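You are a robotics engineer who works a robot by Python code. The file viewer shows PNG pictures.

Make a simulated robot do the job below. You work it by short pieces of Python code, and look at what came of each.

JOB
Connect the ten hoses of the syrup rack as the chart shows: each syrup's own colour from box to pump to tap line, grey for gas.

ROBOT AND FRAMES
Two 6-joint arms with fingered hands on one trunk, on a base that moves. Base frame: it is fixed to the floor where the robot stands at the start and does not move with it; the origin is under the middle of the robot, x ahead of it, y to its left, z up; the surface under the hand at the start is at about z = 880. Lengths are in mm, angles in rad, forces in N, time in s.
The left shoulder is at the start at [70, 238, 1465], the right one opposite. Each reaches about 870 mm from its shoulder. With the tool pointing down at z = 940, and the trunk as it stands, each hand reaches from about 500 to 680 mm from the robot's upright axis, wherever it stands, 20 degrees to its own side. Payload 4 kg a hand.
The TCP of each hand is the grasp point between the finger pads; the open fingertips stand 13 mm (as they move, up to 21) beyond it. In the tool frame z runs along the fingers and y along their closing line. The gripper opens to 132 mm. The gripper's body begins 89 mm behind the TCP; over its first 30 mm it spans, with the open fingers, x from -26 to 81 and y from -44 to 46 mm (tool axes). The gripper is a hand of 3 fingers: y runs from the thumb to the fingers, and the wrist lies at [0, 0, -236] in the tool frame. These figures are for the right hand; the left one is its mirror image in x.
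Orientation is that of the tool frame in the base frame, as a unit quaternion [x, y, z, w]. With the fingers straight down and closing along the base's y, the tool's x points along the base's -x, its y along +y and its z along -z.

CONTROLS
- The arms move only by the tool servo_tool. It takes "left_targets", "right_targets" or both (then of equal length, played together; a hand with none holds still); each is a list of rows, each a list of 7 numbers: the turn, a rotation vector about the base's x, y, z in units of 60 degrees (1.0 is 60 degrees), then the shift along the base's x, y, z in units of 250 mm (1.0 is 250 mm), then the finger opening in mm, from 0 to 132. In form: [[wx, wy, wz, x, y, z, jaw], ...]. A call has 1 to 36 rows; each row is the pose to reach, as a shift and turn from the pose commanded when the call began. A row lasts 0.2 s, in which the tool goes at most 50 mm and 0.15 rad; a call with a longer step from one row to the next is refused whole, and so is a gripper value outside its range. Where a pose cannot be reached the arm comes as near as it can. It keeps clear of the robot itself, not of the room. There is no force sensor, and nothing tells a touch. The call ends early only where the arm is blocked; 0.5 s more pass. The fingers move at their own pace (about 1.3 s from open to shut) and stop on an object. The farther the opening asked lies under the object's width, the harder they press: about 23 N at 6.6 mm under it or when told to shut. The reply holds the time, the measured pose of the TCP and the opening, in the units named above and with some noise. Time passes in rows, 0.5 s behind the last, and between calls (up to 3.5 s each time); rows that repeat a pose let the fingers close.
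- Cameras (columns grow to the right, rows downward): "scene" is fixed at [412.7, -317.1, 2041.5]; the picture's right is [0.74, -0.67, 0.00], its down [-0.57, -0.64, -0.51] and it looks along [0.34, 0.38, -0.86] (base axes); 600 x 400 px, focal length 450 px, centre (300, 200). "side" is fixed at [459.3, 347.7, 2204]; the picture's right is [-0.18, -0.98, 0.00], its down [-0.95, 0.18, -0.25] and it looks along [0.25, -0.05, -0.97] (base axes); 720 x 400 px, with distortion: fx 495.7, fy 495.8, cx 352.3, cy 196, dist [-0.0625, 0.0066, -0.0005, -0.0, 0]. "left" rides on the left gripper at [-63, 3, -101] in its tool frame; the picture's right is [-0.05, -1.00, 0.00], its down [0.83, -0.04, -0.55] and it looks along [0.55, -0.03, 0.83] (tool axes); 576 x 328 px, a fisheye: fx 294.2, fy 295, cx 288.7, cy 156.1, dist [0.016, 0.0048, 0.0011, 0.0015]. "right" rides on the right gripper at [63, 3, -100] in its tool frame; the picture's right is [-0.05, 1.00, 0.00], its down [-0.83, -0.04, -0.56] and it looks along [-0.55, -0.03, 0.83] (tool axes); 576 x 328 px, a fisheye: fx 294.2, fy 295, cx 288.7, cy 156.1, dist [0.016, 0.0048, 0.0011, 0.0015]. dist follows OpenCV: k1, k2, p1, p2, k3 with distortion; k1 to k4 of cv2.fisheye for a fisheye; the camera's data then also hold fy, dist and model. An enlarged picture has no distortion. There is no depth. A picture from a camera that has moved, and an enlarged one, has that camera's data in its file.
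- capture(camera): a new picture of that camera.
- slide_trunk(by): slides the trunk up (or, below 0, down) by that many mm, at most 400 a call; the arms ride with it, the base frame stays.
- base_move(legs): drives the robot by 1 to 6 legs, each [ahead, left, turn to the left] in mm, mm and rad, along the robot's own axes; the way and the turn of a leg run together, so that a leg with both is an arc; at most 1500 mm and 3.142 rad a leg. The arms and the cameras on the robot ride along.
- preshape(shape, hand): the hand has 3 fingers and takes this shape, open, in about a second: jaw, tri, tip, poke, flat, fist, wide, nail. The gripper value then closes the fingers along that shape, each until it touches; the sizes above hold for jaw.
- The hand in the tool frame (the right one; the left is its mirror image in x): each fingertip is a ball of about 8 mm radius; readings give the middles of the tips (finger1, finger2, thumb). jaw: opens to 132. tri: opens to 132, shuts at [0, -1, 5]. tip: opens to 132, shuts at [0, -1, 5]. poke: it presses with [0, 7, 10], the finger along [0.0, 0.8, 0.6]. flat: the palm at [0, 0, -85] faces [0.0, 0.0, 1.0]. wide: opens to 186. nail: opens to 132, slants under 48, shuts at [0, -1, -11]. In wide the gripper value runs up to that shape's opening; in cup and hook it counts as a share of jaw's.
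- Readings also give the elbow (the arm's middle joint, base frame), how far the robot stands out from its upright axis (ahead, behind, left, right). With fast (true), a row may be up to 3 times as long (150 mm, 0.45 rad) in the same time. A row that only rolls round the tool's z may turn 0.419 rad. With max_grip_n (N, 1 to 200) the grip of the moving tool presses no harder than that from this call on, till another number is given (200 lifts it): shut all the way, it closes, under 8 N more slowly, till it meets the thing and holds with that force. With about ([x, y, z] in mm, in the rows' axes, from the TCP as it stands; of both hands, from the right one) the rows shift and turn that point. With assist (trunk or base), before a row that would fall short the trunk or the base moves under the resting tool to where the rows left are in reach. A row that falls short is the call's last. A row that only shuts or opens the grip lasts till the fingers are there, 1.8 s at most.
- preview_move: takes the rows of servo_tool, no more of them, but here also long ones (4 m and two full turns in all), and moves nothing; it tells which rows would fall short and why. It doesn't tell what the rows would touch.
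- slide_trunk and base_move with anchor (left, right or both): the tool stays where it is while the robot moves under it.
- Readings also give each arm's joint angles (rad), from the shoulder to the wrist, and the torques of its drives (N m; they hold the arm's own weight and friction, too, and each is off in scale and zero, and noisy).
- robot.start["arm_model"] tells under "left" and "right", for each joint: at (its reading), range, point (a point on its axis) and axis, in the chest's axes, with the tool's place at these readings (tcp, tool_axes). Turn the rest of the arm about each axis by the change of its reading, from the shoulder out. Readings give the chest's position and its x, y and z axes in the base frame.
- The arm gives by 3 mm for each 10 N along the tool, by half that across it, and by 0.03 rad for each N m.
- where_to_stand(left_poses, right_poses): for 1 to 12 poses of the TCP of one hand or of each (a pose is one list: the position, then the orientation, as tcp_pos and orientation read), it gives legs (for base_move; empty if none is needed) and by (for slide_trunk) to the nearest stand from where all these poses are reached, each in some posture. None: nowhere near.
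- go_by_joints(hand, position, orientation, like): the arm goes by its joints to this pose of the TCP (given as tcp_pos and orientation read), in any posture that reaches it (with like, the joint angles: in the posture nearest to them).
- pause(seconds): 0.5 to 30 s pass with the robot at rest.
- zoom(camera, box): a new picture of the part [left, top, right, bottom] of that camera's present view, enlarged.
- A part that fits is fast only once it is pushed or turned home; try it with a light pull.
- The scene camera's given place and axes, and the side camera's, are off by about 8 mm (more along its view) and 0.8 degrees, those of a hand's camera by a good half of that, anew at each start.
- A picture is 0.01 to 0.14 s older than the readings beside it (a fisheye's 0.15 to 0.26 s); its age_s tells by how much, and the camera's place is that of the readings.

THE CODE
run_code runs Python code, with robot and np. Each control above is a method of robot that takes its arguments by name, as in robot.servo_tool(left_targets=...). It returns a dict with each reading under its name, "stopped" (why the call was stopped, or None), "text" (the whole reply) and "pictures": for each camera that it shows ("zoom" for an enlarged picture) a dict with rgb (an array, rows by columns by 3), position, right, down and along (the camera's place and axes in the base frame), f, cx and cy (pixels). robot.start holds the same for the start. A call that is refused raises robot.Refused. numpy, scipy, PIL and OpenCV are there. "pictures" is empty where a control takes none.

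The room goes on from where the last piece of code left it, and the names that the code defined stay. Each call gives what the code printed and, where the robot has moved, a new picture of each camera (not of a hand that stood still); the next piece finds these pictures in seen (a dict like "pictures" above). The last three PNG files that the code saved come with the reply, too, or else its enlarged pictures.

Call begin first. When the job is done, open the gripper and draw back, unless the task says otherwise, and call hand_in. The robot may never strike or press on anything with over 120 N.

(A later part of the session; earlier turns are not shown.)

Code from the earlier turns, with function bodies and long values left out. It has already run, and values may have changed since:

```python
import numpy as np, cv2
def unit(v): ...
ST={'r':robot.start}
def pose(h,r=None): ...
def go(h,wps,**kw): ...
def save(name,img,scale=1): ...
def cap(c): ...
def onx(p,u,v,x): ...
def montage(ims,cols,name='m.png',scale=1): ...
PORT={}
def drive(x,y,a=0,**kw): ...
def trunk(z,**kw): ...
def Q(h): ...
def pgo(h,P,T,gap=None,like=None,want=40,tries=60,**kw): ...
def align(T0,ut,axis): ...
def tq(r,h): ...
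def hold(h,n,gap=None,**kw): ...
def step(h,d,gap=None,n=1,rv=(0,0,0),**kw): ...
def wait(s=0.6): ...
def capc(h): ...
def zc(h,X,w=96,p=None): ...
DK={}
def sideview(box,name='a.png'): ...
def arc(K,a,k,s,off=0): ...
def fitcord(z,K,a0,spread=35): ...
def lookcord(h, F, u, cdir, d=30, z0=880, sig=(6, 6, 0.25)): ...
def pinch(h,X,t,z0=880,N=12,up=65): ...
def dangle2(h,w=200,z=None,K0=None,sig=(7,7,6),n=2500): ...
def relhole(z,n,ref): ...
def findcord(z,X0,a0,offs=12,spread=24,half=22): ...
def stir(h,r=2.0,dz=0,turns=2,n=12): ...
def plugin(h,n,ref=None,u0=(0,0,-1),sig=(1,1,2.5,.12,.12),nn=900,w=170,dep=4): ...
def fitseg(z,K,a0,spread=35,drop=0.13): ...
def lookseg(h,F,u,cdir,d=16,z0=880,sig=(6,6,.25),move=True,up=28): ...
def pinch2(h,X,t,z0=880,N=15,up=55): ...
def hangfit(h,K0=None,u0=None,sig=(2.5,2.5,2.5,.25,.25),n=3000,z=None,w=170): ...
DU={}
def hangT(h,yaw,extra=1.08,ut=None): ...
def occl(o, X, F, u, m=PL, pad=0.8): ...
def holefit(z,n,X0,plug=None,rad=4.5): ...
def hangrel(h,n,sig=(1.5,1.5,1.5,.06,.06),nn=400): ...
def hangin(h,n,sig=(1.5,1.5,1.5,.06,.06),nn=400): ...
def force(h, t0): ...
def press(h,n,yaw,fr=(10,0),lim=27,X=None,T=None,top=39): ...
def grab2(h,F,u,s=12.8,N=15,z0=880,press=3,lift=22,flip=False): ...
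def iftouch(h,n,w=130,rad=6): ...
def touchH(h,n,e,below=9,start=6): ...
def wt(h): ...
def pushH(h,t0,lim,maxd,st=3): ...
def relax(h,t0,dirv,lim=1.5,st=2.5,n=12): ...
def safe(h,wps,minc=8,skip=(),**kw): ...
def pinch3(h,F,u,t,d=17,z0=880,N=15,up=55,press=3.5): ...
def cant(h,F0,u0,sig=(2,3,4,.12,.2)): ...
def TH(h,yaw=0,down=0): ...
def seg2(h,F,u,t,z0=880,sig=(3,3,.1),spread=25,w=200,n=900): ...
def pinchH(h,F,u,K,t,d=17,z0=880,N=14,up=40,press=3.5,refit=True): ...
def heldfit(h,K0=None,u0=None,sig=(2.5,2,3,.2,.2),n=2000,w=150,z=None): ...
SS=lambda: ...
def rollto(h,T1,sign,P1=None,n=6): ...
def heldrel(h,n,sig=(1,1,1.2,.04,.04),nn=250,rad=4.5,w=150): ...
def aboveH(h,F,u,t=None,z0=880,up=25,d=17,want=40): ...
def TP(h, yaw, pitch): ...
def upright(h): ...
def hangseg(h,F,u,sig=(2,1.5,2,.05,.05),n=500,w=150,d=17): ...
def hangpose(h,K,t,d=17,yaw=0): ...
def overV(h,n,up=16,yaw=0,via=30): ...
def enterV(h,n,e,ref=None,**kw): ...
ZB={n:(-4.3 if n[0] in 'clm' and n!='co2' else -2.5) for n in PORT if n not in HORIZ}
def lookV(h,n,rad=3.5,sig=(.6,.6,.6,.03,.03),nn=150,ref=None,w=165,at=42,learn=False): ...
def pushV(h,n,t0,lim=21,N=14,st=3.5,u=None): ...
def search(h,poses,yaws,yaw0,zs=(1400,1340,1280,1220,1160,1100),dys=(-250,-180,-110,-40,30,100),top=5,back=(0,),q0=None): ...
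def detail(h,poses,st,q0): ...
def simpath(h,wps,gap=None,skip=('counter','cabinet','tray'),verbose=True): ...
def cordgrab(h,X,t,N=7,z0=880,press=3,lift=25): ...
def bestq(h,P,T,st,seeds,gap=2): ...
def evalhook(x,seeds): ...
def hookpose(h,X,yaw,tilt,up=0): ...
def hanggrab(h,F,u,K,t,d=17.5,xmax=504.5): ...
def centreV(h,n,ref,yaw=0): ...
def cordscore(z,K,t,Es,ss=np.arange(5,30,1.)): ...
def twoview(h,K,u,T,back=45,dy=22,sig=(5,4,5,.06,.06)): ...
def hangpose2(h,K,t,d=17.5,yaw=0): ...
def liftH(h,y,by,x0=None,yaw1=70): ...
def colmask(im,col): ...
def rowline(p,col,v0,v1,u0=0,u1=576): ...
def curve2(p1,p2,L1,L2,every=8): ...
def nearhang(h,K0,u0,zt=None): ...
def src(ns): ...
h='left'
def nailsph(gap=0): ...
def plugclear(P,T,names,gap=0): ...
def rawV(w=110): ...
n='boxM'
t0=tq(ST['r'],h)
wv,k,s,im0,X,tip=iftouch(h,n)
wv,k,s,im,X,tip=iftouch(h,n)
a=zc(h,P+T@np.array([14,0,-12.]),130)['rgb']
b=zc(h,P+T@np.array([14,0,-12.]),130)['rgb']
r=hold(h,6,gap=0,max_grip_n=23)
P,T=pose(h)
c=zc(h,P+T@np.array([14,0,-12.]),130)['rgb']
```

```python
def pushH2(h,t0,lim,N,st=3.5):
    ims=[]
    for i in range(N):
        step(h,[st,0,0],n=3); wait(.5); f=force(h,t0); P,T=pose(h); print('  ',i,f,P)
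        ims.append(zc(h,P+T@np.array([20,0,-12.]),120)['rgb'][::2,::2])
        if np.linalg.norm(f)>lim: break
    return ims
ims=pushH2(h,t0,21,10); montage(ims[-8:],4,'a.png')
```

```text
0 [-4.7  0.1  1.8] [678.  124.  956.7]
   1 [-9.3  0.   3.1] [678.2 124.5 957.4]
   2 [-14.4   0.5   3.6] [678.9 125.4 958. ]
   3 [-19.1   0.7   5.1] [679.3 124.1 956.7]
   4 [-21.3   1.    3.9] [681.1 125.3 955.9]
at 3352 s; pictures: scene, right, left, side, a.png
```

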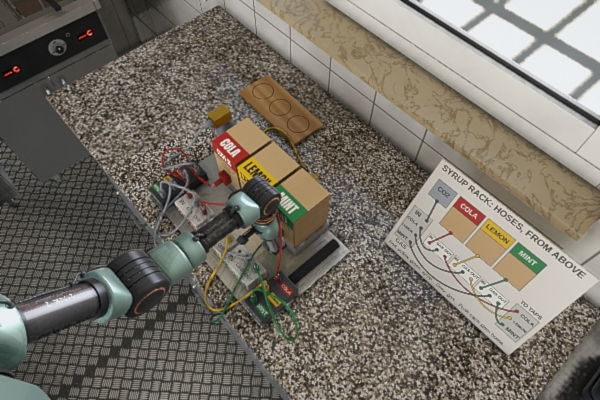

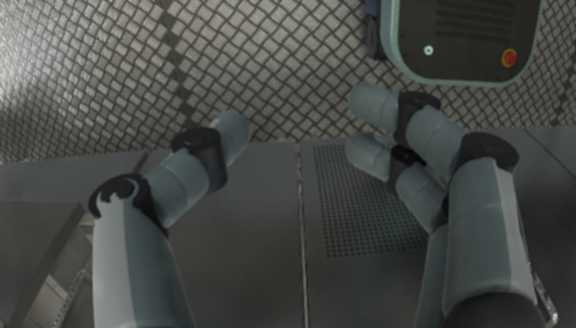

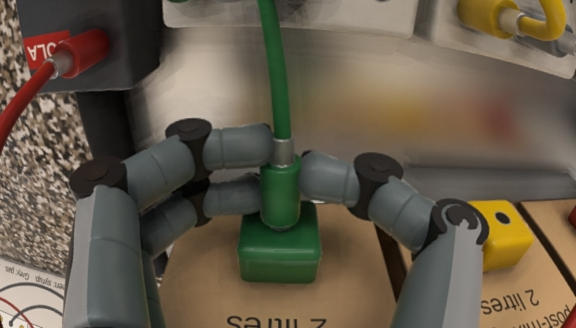

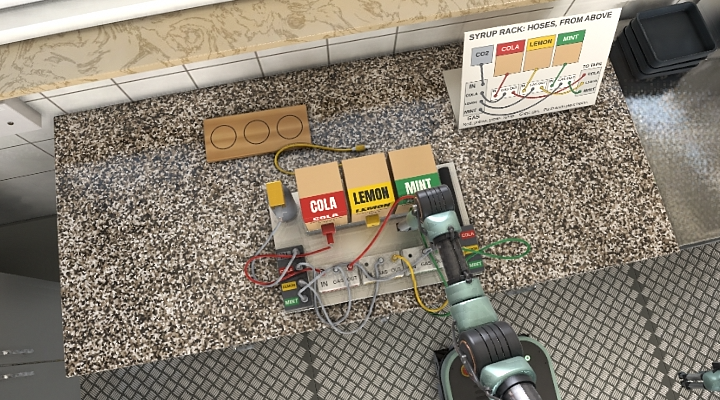

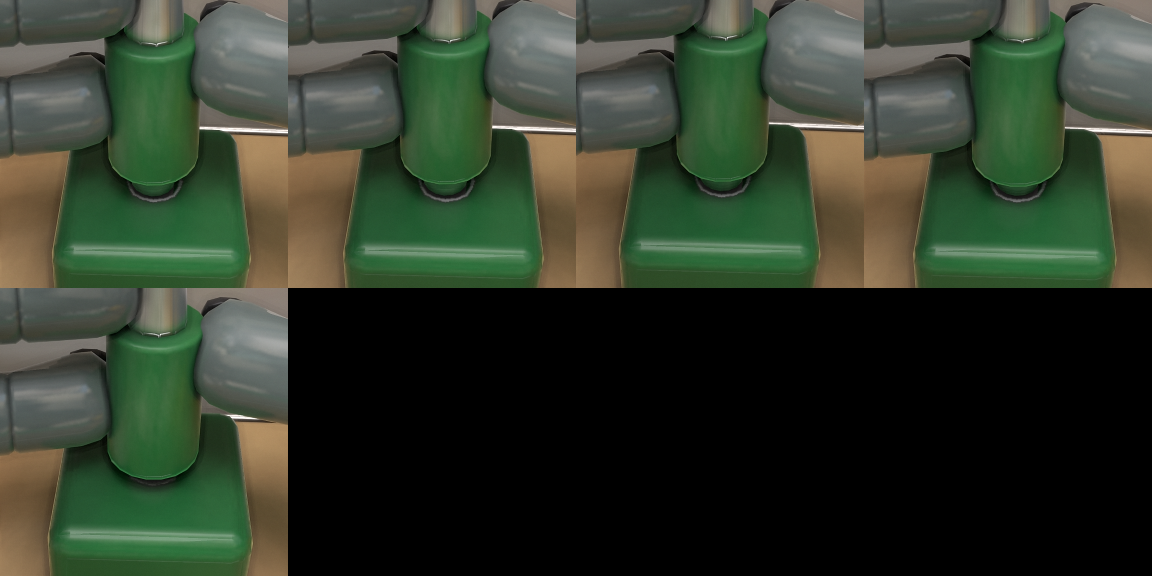

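```python
ims=pushH2(h,t0,27,3,st=3); montage(ims,3,'a.png',2)
```

```text
0 [-20.4   1.4   4.5] [684.8 125.8 956.8]
   1 [-23.    1.7   4. ] [686.7 124.6 955.8]
   2 [-27.3   2.2   6.3] [688.1 124.9 956.7]
at 3357 s; pictures: scene, left, side, a.png
```

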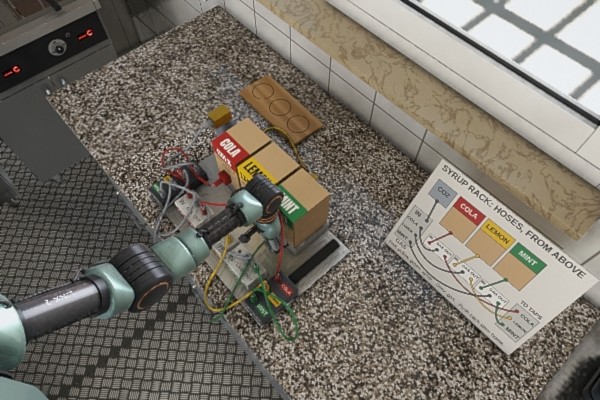

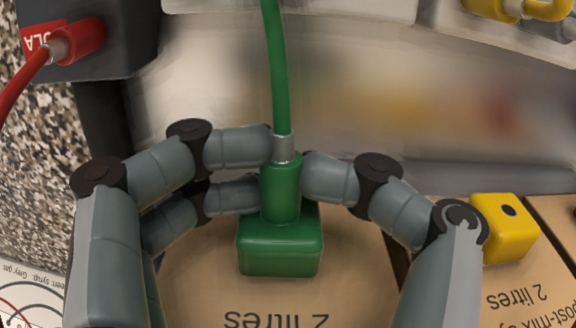

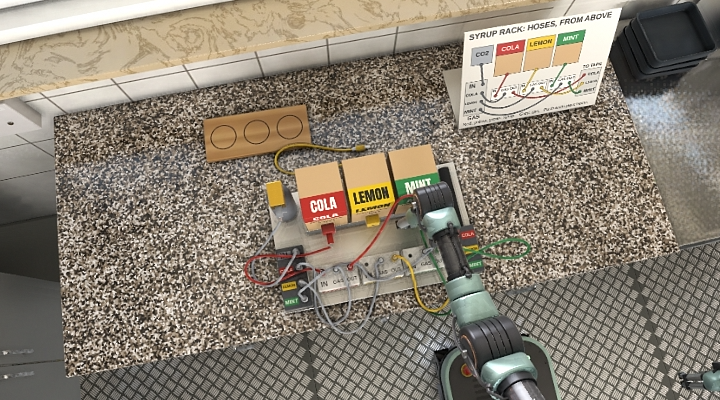

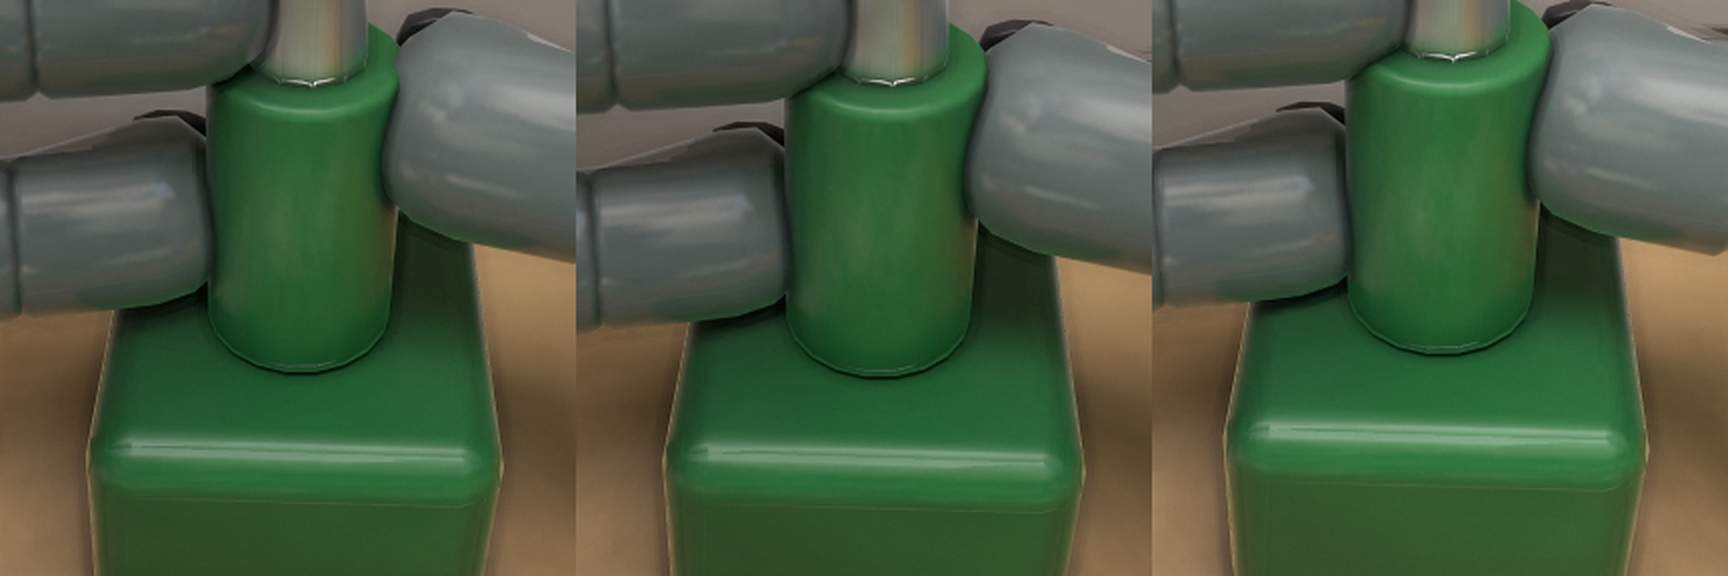

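```python
relax(h,t0,[-1,0,0]); hold(h,4,gap=32); wait(.5); P,T=pose(h); a=zc(h,P+T@np.array([14,0,-12.]),150)['rgb']
step(h,[-6,0,25],n=4); b=cap('left')['rgb']; step(h,[-15,0,35],n=4); step(h,[-10,0,35],n=4); c=cap('left')['rgb']
drive(-60,-172,0); drive(-235,-172,0); wait(1)
montage([b,c],2,'a.png'); save('b.png',a); z1=sideview([330,170,550,340],'c.png'); print(pose(h)[0])
```

```text
relaxed [-0.   0.6 -0.3]
base [-59.9, -172.4, -0.013] None
base [-238.0, -172.4, -0.006] None
[ 334.8  128.3 1053.4]
at 3370 s; pictures: scene, right, left, side, a.png, b.png, c.png
```

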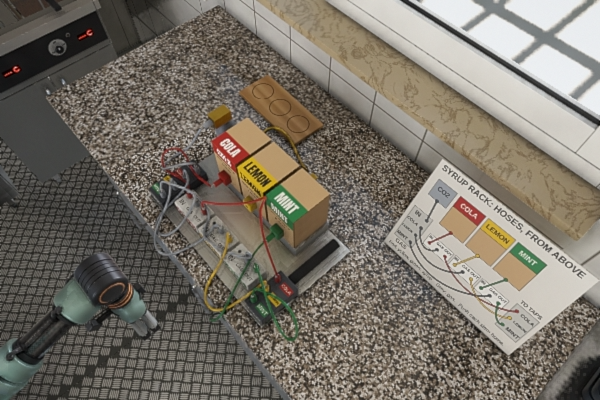

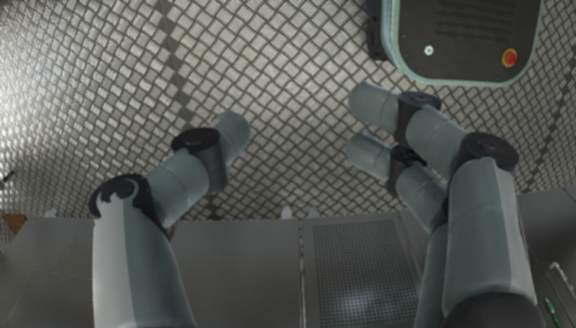

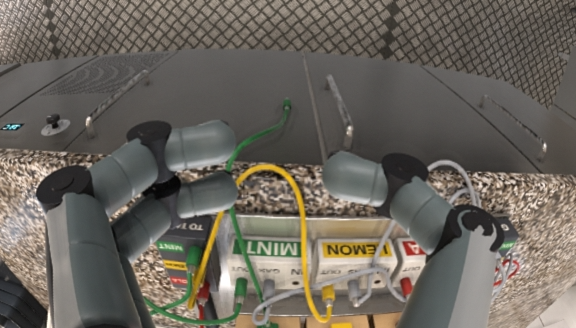

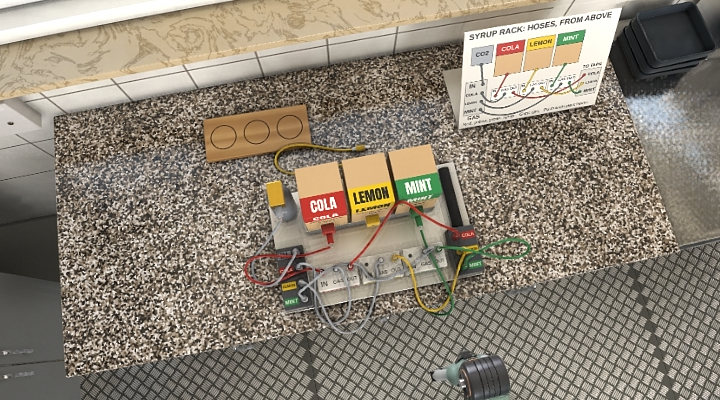

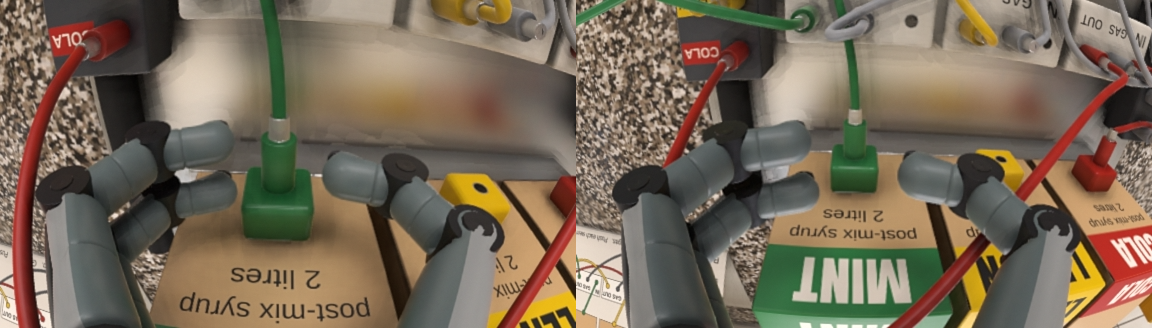

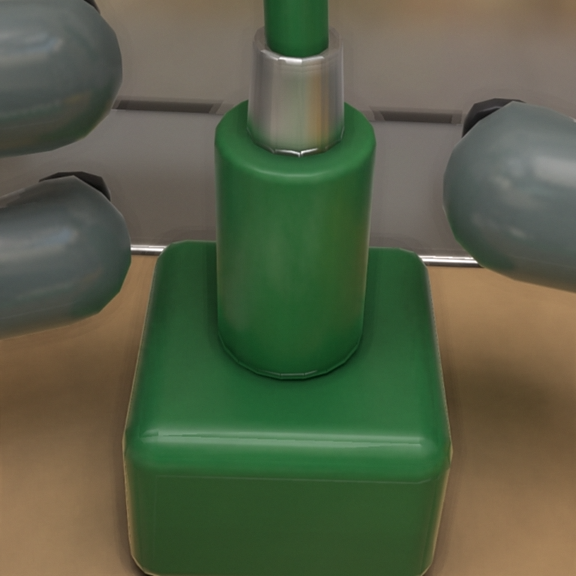

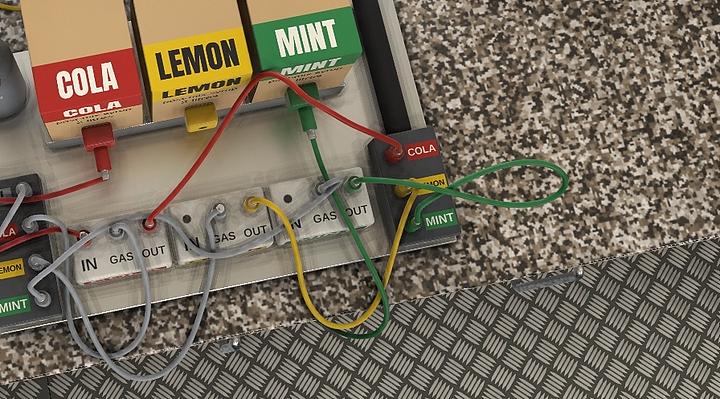

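```python
QL=np.array([-0.134, 0.522, 0.0, 2.29, -0.066, -0.668, 1.913])
pgo(h,np.array([340,125,1320.]),TH(h),gap=22,like=QL); print(Q(h))
trunk(1160); go(h,[([365,120,915],TH(h))],step=20,gap=22); trunk(985); wait(1); p1=capc(h); print(pose(h)[0]); save('a.png',p1['rgb'],2)
```

```text
[-0.2  0.5  0.   2.3 -0.1 -0.6  2.2]
[365.7 120.3 735.1]
at 3387 s; pictures: scene, right, left, side, a.png
```

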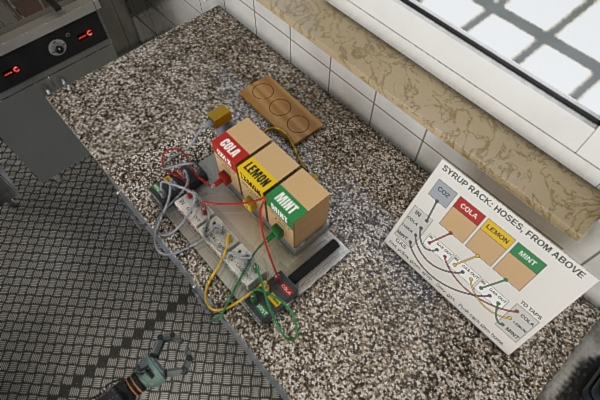

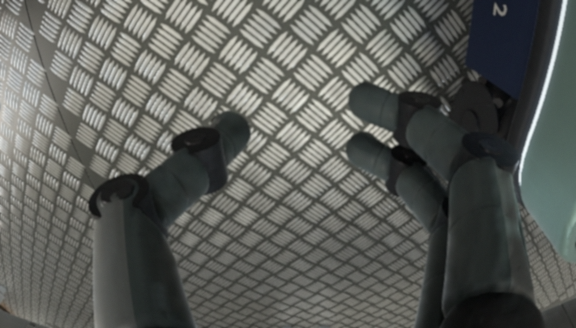

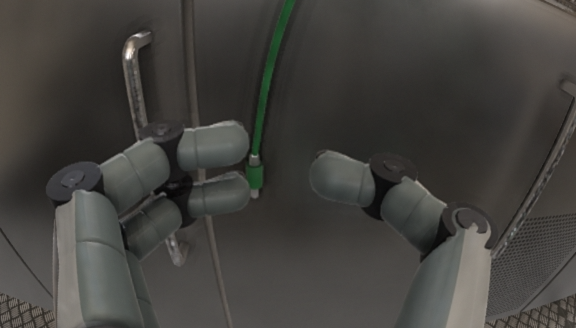

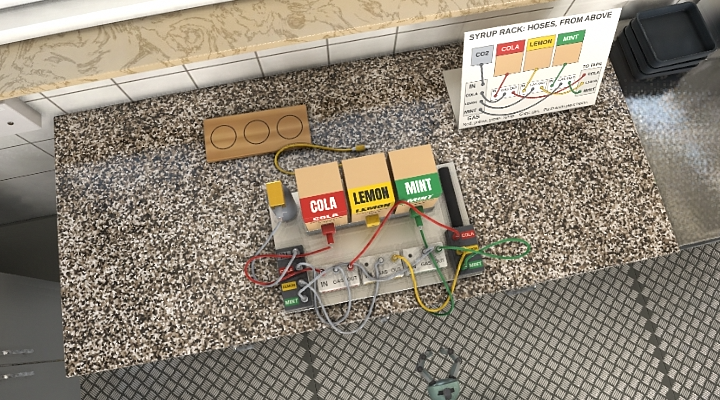

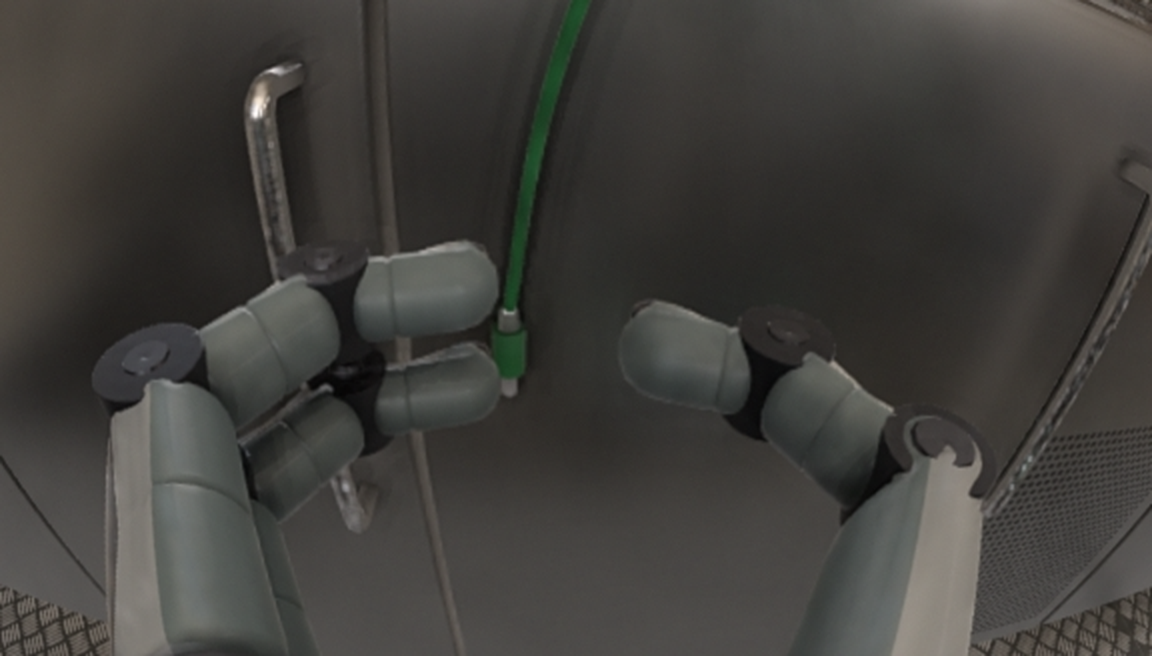

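```python
Kh=onx(p1,255,155,495); tp=onx(p1,255,197,495); print(Kh,tp,np.linalg.norm(tp-Kh))
drive(-235,Kh[1]-292,0)
F,u,K,t=nearhang(h,Kh,unit(tp-Kh))
```

```text
[495.  142.2 649.9] [495.  142.9 598.2] 51.671861961686396
base [-233.6, -149.0, -0.009] None
hangseg K [494.6 142.5 650.8] u [0.01, 0.0, -1.0] 0.457 t [-0.01, -0.16, 0.99] 0.41 tool [33.7  3.  54.4]
hangseg K [494.9 142.6 649.2] u [0.0, 0.0, -1.0] 0.476 t [-0.0, -0.16, 0.99] 0.36 tool [17.2 -0.5 19.2]
at 3395 s; pictures: scene, right, left, side, a.png
```

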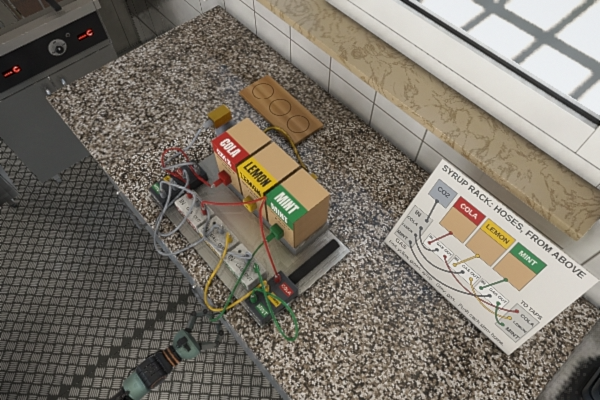

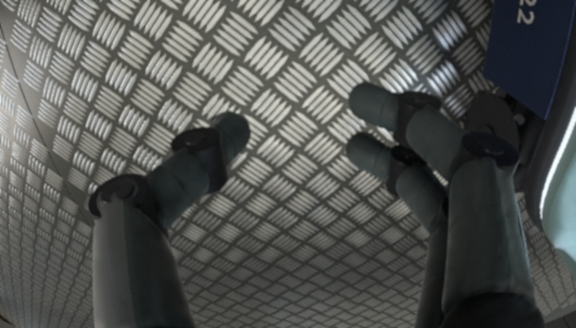

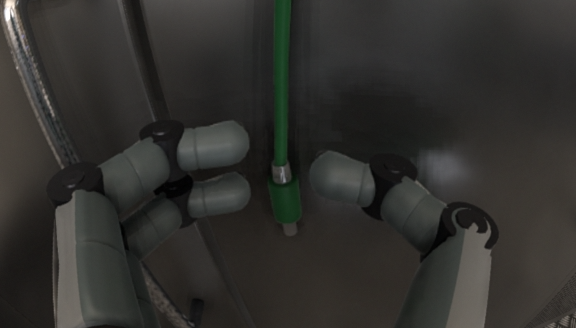

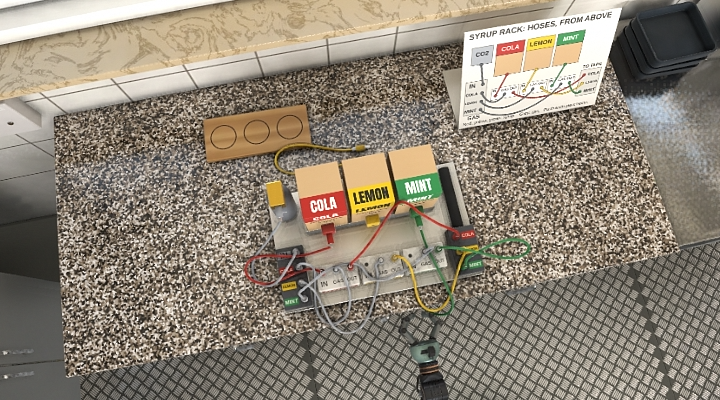

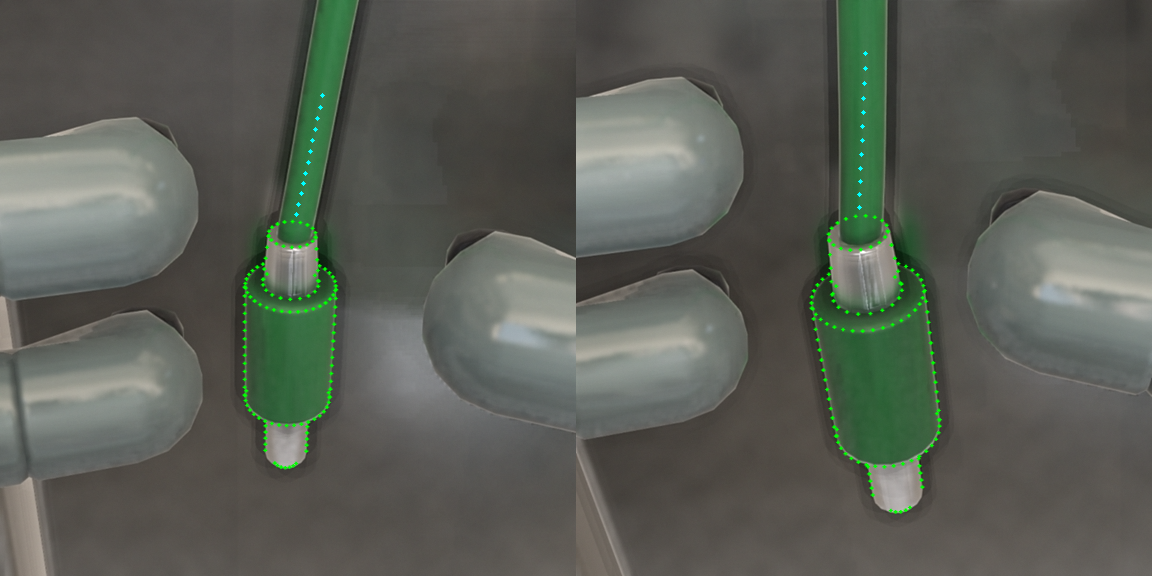

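```python
def clr(n,K_,u_,names,yaws=(30,20,10,0,-10,-20,-30)):
    for yaw in yaws:
        T=align(TH(h,yaw),unit(u_),np.array([0,0,-1.])); P=PORT[n]+[0,0,-16+ZB[n]]-T@(np.array(K_)+52*unit(u_))
        print(yaw,P,{k:float(v) for k,v in plugclear(P,T,names).items()})
print(ZB)
for uu in ([1,-.12,0],[1,-.28,0]):
    print(uu); clr('mI',[14,-6,-11],uu,['lG','lO','mG','mO'])
```

```text
{'cI': -4.3, 'cG': -4.3, 'cO': -4.3, 'lI': -4.3, 'lG': -4.3, 'lO': -4.3, 'mI': -4.3, 'mG': -4.3, 'mO': -4.3, 'gM': -2.5, 'gL': -2.5, 'gC': -2.5, 'gI': -2.5, 'tM': -2.5, 'tL': -2.5, 'tC': -2.5}
[1, -0.12, 0]
30 [622.3 171.4 980.9] {'lG': 42.9, 'lO': 13.8, 'mG': -4.1, 'mO': 2.2}
20 [623.8 170.  980.9] {'lG': 37.1, 'lO': 8.8, 'mG': -3.9, 'mO': 8.9}
10 [625.  168.4 980.9] {'lG': 32.1, 'lO': 3.2, 'mG': -3.2, 'mO': 17.7}
0 [625.9 166.5 980.9] {'lG': 24.5, 'lO': -2.7, 'mG': -0.1, 'mO': 26.0}
-10 [626.5 164.5 980.9] {'lG': 15.5, 'lO': -6.5, 'mG': 4.1, 'mO': 33.0}
-20 [626.7 162.5 980.9] {'lG': 6.5, 'lO': -5.2, 'mG': 8.9, 'mO': 37.3}
-30 [626.6 160.4 980.9] {'lG': 1.5, 'lO': -2.8, 'mG': 12.8, 'mO': 42.1}
[1, -0.28, 0]
30 [623.4 169.5 981.4] {'lG': 44.7, 'lO': 15.2, 'mG': -7.0, 'mO': -0.2}
20 [624.6 167.9 981.4] {'lG': 39.1, 'lO': 10.9, 'mG': -8.3, 'mO': 6.9}
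10 [625.4 166.1 981.4] {'lG': 34.4, 'lO': 6.4, 'mG': -7.4, 'mO': 16.0}
0 [625.9 164.2 981.4] {'lG': 27.8, 'lO': 1.7, 'mG': -3.4, 'mO': 24.4}
-10 [626.1 162.3 981.4] {'lG': 19.8, 'lO': -1.0, 'mG': 1.7, 'mO': 31.1}
-20 [625.9 160.3 981.4] {'lG': 11.9, 'lO': -0.3, 'mG': 7.0, 'mO': 35.6}
-30 [625.4 158.5 981.4] {'lG': 7.6, 'lO': 1.7, 'mG': 11.2, 'mO': 40.4}
at 3395 s; pictures: none, as the robot has not moved
```

```python
im0=hanggrab(h,F,u,K,t,d=16,xmax=506.5)
tip,uu,s,im,z=heldfit(h,[16,-5,-11],[1,-.15,0]); montage([im0,im],2,'a.png')
```

```text
hangseg K [495.4 141.7 649. ] u [0.0, 0.0, -1.0] 0.433 t [-0.0, -0.14, 0.99] 0.33 tool [16.5 -0.7 -0.4]
force [-1.8  2.  -0.1] [506.4 138.5 665.6]
[[-12.3, 5.1, -10.3], [11.3, 5.5, -9.9], [0.1, -11.8, -10.6]]
hang K [17.1 -5.3 -7.5] u tool [0.985, -0.166, -0.054] tip [424.5 137.5 610.2] lean [-3.1 -1.5] 0.358
at 3403 s; pictures: scene, left, side, a.png
```

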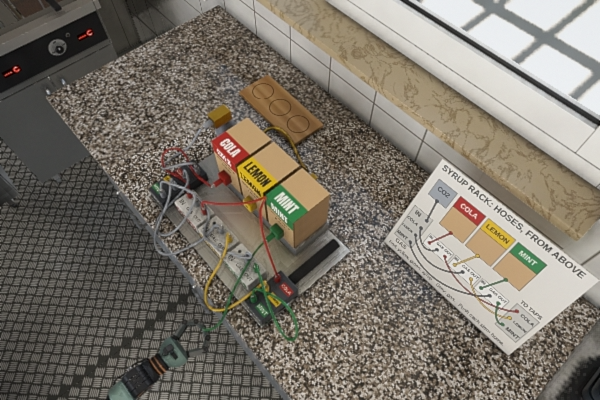

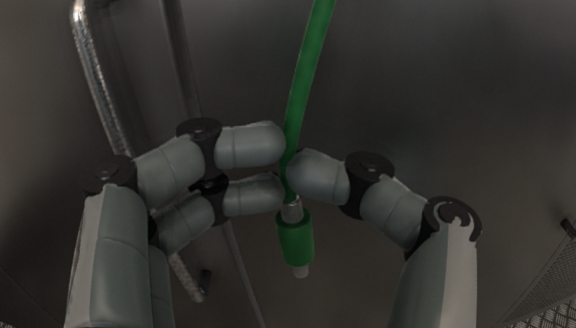

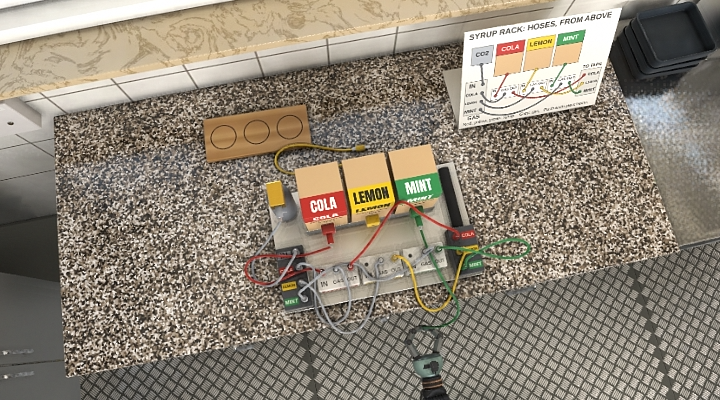

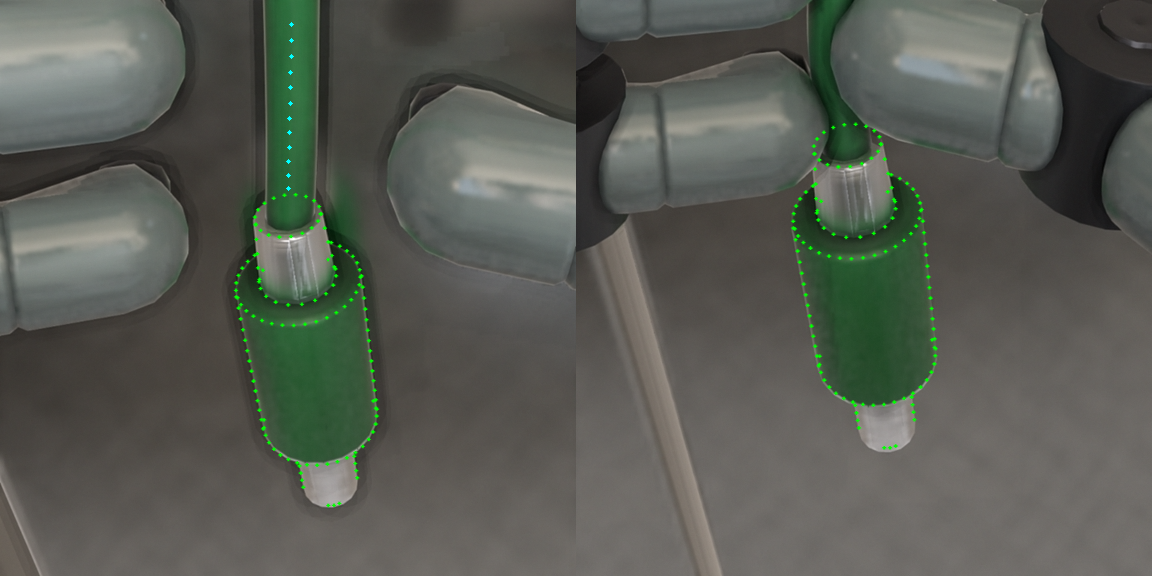

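```python
y=140
go(h,[([385,y,700],TH(h))],step=15); trunk(1040); a=cap('left')['rgb']; trunk(1160); b=cap('left')['rgb']
go(h,[([380,y+10,1080],TH(h))],step=20); wait(1.5); c=cap('left')['rgb']
tip,uu,s,im,z=heldfit(h,sig=(1,1,1.5,.08,.08),n=800)
montage([a,b,c],2,'a.png'); z1=sideview([330,170,550,360],'b.png'); print(pose(h)[0])
```

```text
hang K [17.1 -6.  -7.9] u tool [0.974, -0.22, -0.053] tip [ 369.9  132.3 1010.1] lean [ -2.7 -12.8] 0.392
[ 380.1  149.9 1077.9]
at 3413 s; pictures: scene, right, left, side, a.png, b.png
```

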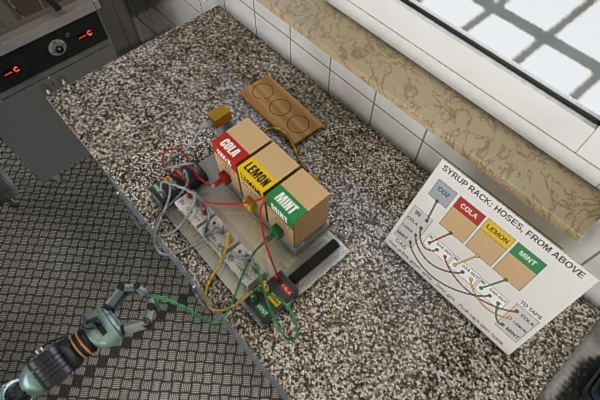

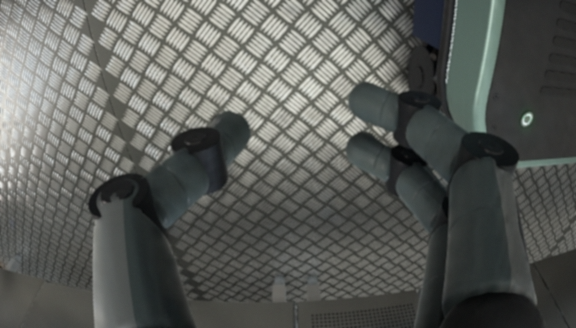

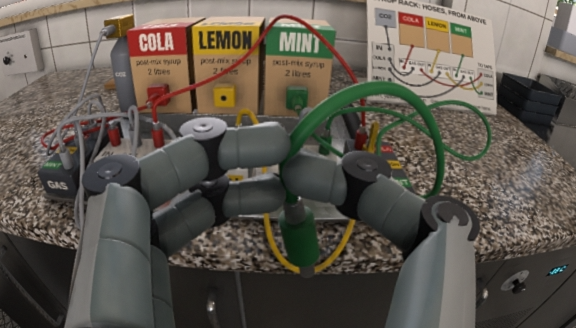

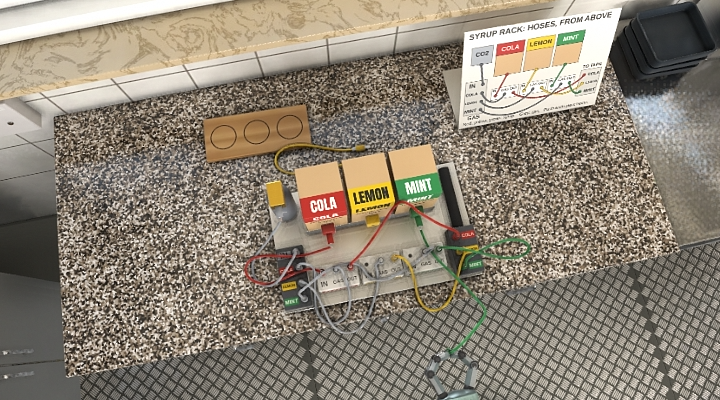

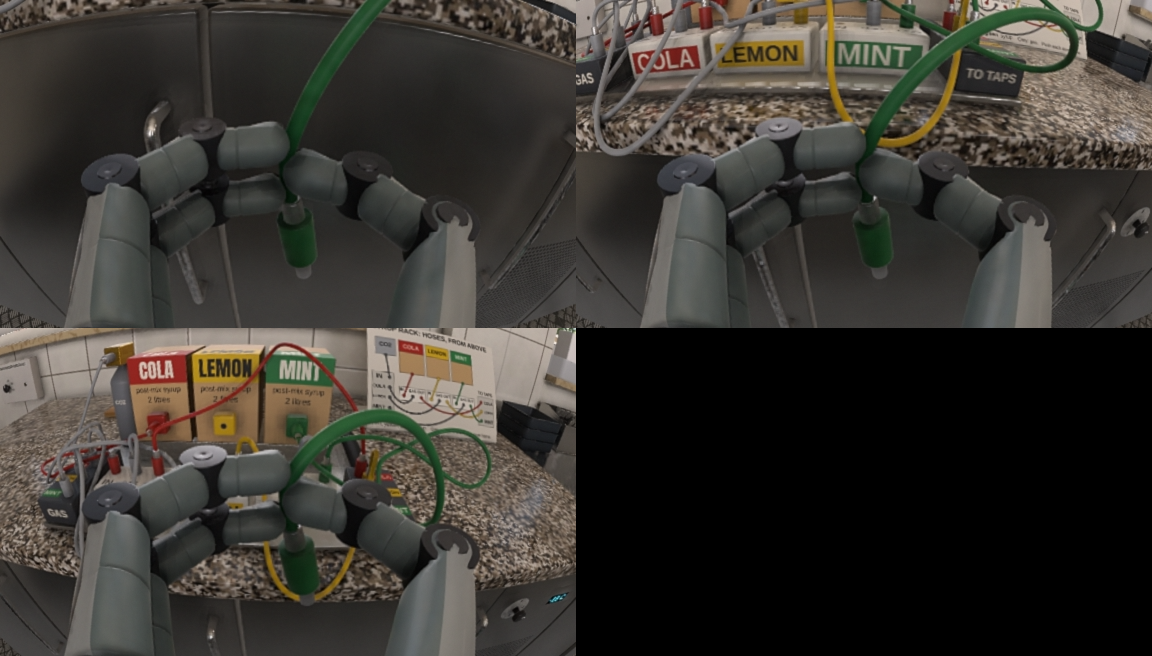

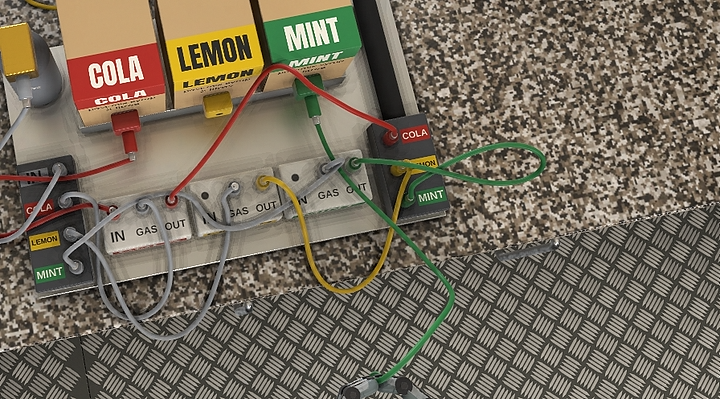

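```python
n='mI'
T=align(TH(h,-25),DU[h],np.array([0,0,-1.])); P=PORT[n]+[0,0,-20]-T@(DK[h]+52*DU[h])
for st in ([-25,-140,0,1160],[-25,-100,0,1160],[-25,-60,0,1160],[0,-100,0,1160],[-50,-100,0,1160]):
    print(st,bestq(h,P,T,st,[Q(h)],0))
drive(-130,-135,0); a=cap('left')['rgb']; drive(-30,-125,0); wait(1); print(pose(h)[0])
hold(h,4,gap=0,max_grip_n=21); wait(3)
tip,uu,s,im,z=heldfit(h,sig=(1,1,1.5,.08,.08),n=800); z1=sideview([330,170,550,360],'b.png')
clr(n,DK[h]-[3,0,0],DU[h],['lG','lO','mG','mO'],(-10,-20,-30,-40))
```

```text
[-25, -140, 0, 1160] (0.265, np.float64(0.2844632125694936), (26.5, 'pumps', [-0.0, -45.0, -38.0]), array([ 0.1,  0.6,  0. ,  1.8,  1.6, -0.4,  0.4]))
[-25, -100, 0, 1160] (0.265, np.float64(0.3290220370598619), (26.5, 'pumps', [-0.0, -45.0, -38.0]), array([ 0.1,  0.5,  0. ,  1.8,  1.3, -0.4,  0.6]))
[-25, -60, 0, 1160] (0.265, np.float64(0.3906801146319956), (26.5, 'pumps', [-0.0, -45.0, -38.0]), array([ 0.1,  0.3,  0. ,  1.9,  1.1, -0.5,  0.7]))
[0, -100, 0, 1160] (0.265, np.float64(0.2731485625908634), (26.5, 'pumps', [-0.0, -45.0, -38.0]), array([ 0. ,  0.6,  0. ,  1.9,  1.3, -0.4,  0.7]))
[-50, -100, 0, 1160] (0.265, np.float64(0.3720487547616892), (26.5, 'pumps', [-0.0, -45.0, -38.0]), array([ 0.2,  0.4,  0. ,  1.7,  1.4, -0.5,  0.5]))
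base [-125.5, -137.7, -0.008] None
base [-30.1, -124.7, -0.004] None
[ 580.3  175.5 1080.6]
hang K [16.8 -6.3 -8.3] u tool [0.968, -0.241, -0.075] tip [ 566.7  156.9 1011.1] lean [ -3.9 -13.9] 0.368
-10 [622.5 163.7 981.8] {'lG': 19.1, 'lO': -2.6, 'mG': 5.0, 'mO': 33.6}
-20 [622.6 162.4 981.8] {'lG': 9.5, 'lO': -3.6, 'mG': 10.3, 'mO': 38.3}
-30 [622.5 161.  981.8] {'lG': 3.2, 'lO': -0.6, 'mG': 14.6, 'mO': 43.5}
-40 [622.2 159.7 981.8] {'lG': -0.8, 'lO': 2.9, 'mG': 18.2, 'mO': 48.9}
at 3423 s; pictures: scene, right, left, side, b.png
```

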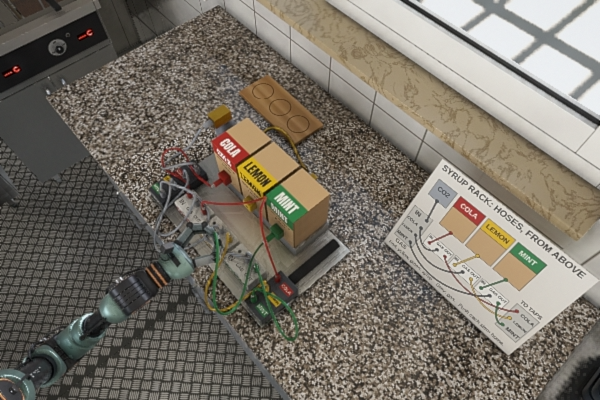

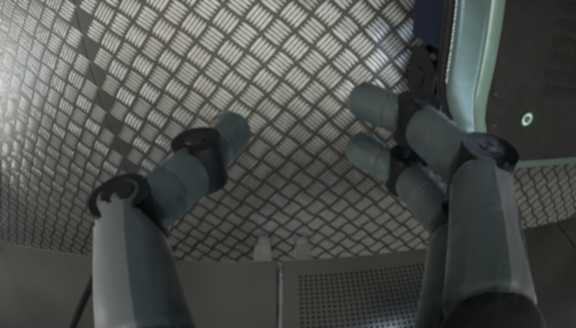

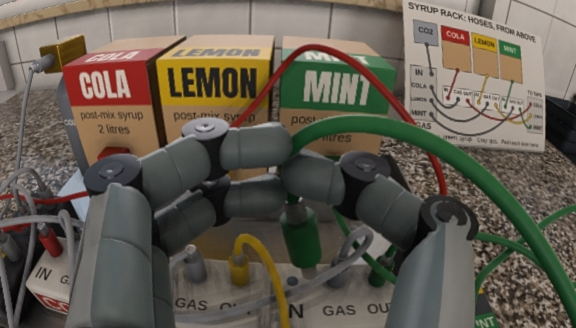

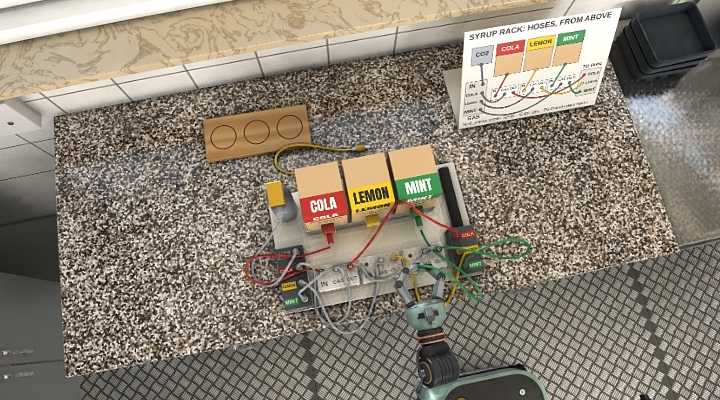

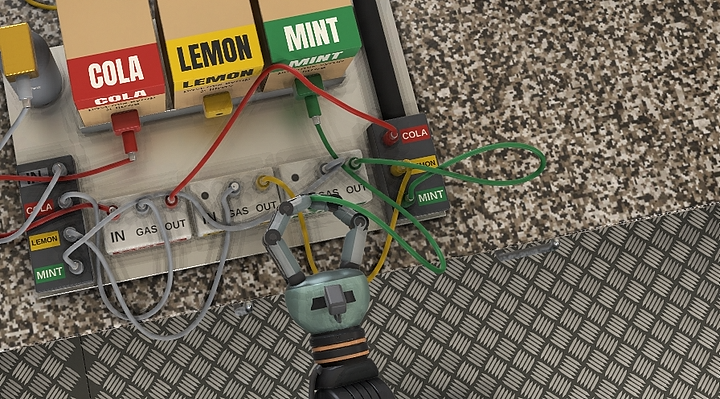

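```python
clr(n,DK[h]-[3,0,0],DU[h],['lG','lO','mG','mO'],(10,5,2,0,-3))
e,w,u,s,im=overV(h,n,up=50,yaw=2,via=20); save('a.png',im); z1=sideview([360,220,500,320],'b.png')
```

```text
10 [621.5 166.2 981.8] {'lG': 34.7, 'lO': 7.5, 'mG': -5.3, 'mO': 18.0}
5 [621.8 165.6 981.8] {'lG': 31.6, 'lO': 4.6, 'mG': -2.9, 'mO': 22.9}
2 [622.  165.2 981.8] {'lG': 29.2, 'lO': 2.9, 'mG': -1.4, 'mO': 25.0}
0 [622.1 165.  981.8] {'lG': 27.6, 'lO': 1.8, 'mG': -0.4, 'mO': 26.4}
-3 [622.2 164.6 981.8] {'lG': 25.4, 'lO': 0.3, 'mG': 1.2, 'mO': 28.5}
hang K [16.7 -6.3 -8.3] u tool [0.968, -0.24, -0.075] tip [ 566.8  157.  1011.1] lean [ -3.9 -13.8] 0.354
hang K [17.  -6.5 -8.4] u tool [0.967, -0.239, -0.086] tip [615.1 164.5 985.3] lean [-0.7 -0.3] 0.348
   hole-tip [  1.5  -1.  -55.1] if touching [-28.3  -5.1   0. ] ring 0.41 seen 1.0 dX [1.7 1.2 0. ]
at 3426 s; pictures: scene, left, side, a.png, b.png
```

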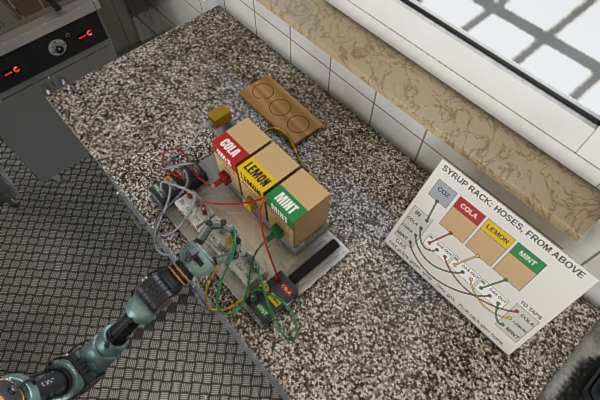

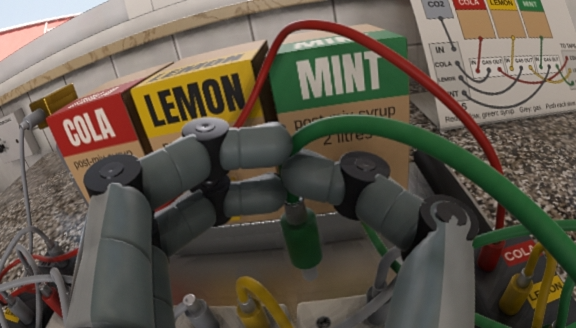

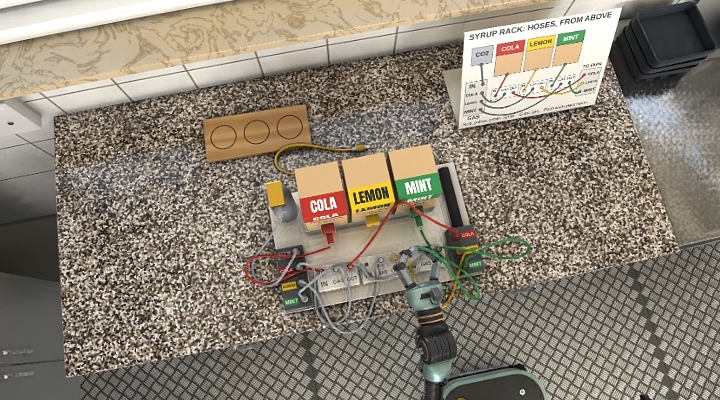

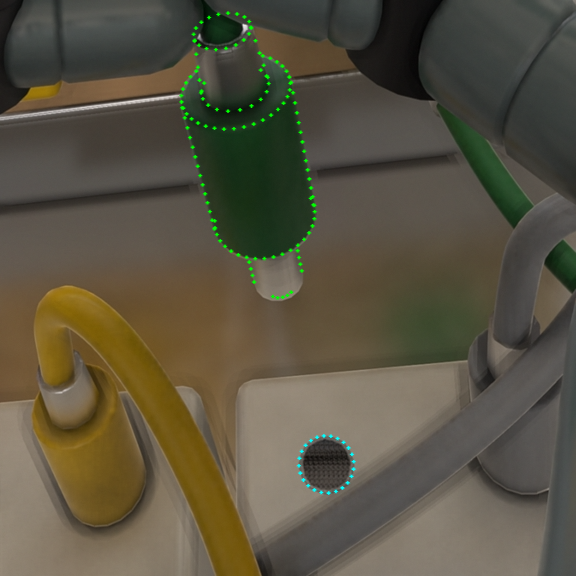

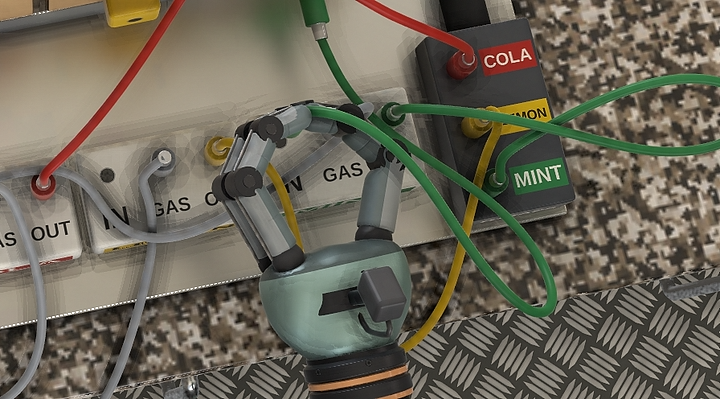

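```python
T=align(TH(h,-2),DU[h],np.array([0,0,-1.])); Pm=PORT[n]+[0.5,1.2,ZB[n]]-T@(DK[h]+52*DU[h]); print(Pm)
go(h,[(Pm+[0,0,42],T)],step=8); wait(.5); t0=tq(ST['r'],h)
go(h,[(Pm+[0,0,26],T)],step=6); print(force(h,t0))
e,w,u,s,im0=lookV(h,n,rad=5,at=48)
step(h,[e[0],e[1],e[2]+14],n=4); print(force(h,t0))
e,w,u,s,im=lookV(h,n); montage([im0,im],2,'a.png')
```

```text
[ 622.3  165.4 1001. ]
[2.1 0.6 0.4]
hang K [16.9 -6.5 -8.4] u tool [0.968, -0.237, -0.088] tip [613.7 161.9 953. ] lean [-0.2 -0.1] 0.385
   hole-tip [  2.4   0.6 -22.7] if touching [-13.1  -0.8   0. ] ring 0.3 seen 1.0 dX [1.1 0.3 0. ]
[-1.5  1.   0.2]
hang K [16.9 -6.5 -8.5] u tool [0.968, -0.234, -0.087] tip [617.8 164.  944. ] lean [-0.1  0.1] 0.38
   hole-tip [ -1.6  -0.9 -13.8] if touching [-11.2  -1.6   0. ] ring 0.26 seen 1.0 dX [1.3 0.9 0. ]
at 3433 s; pictures: scene, left, side, a.png
```

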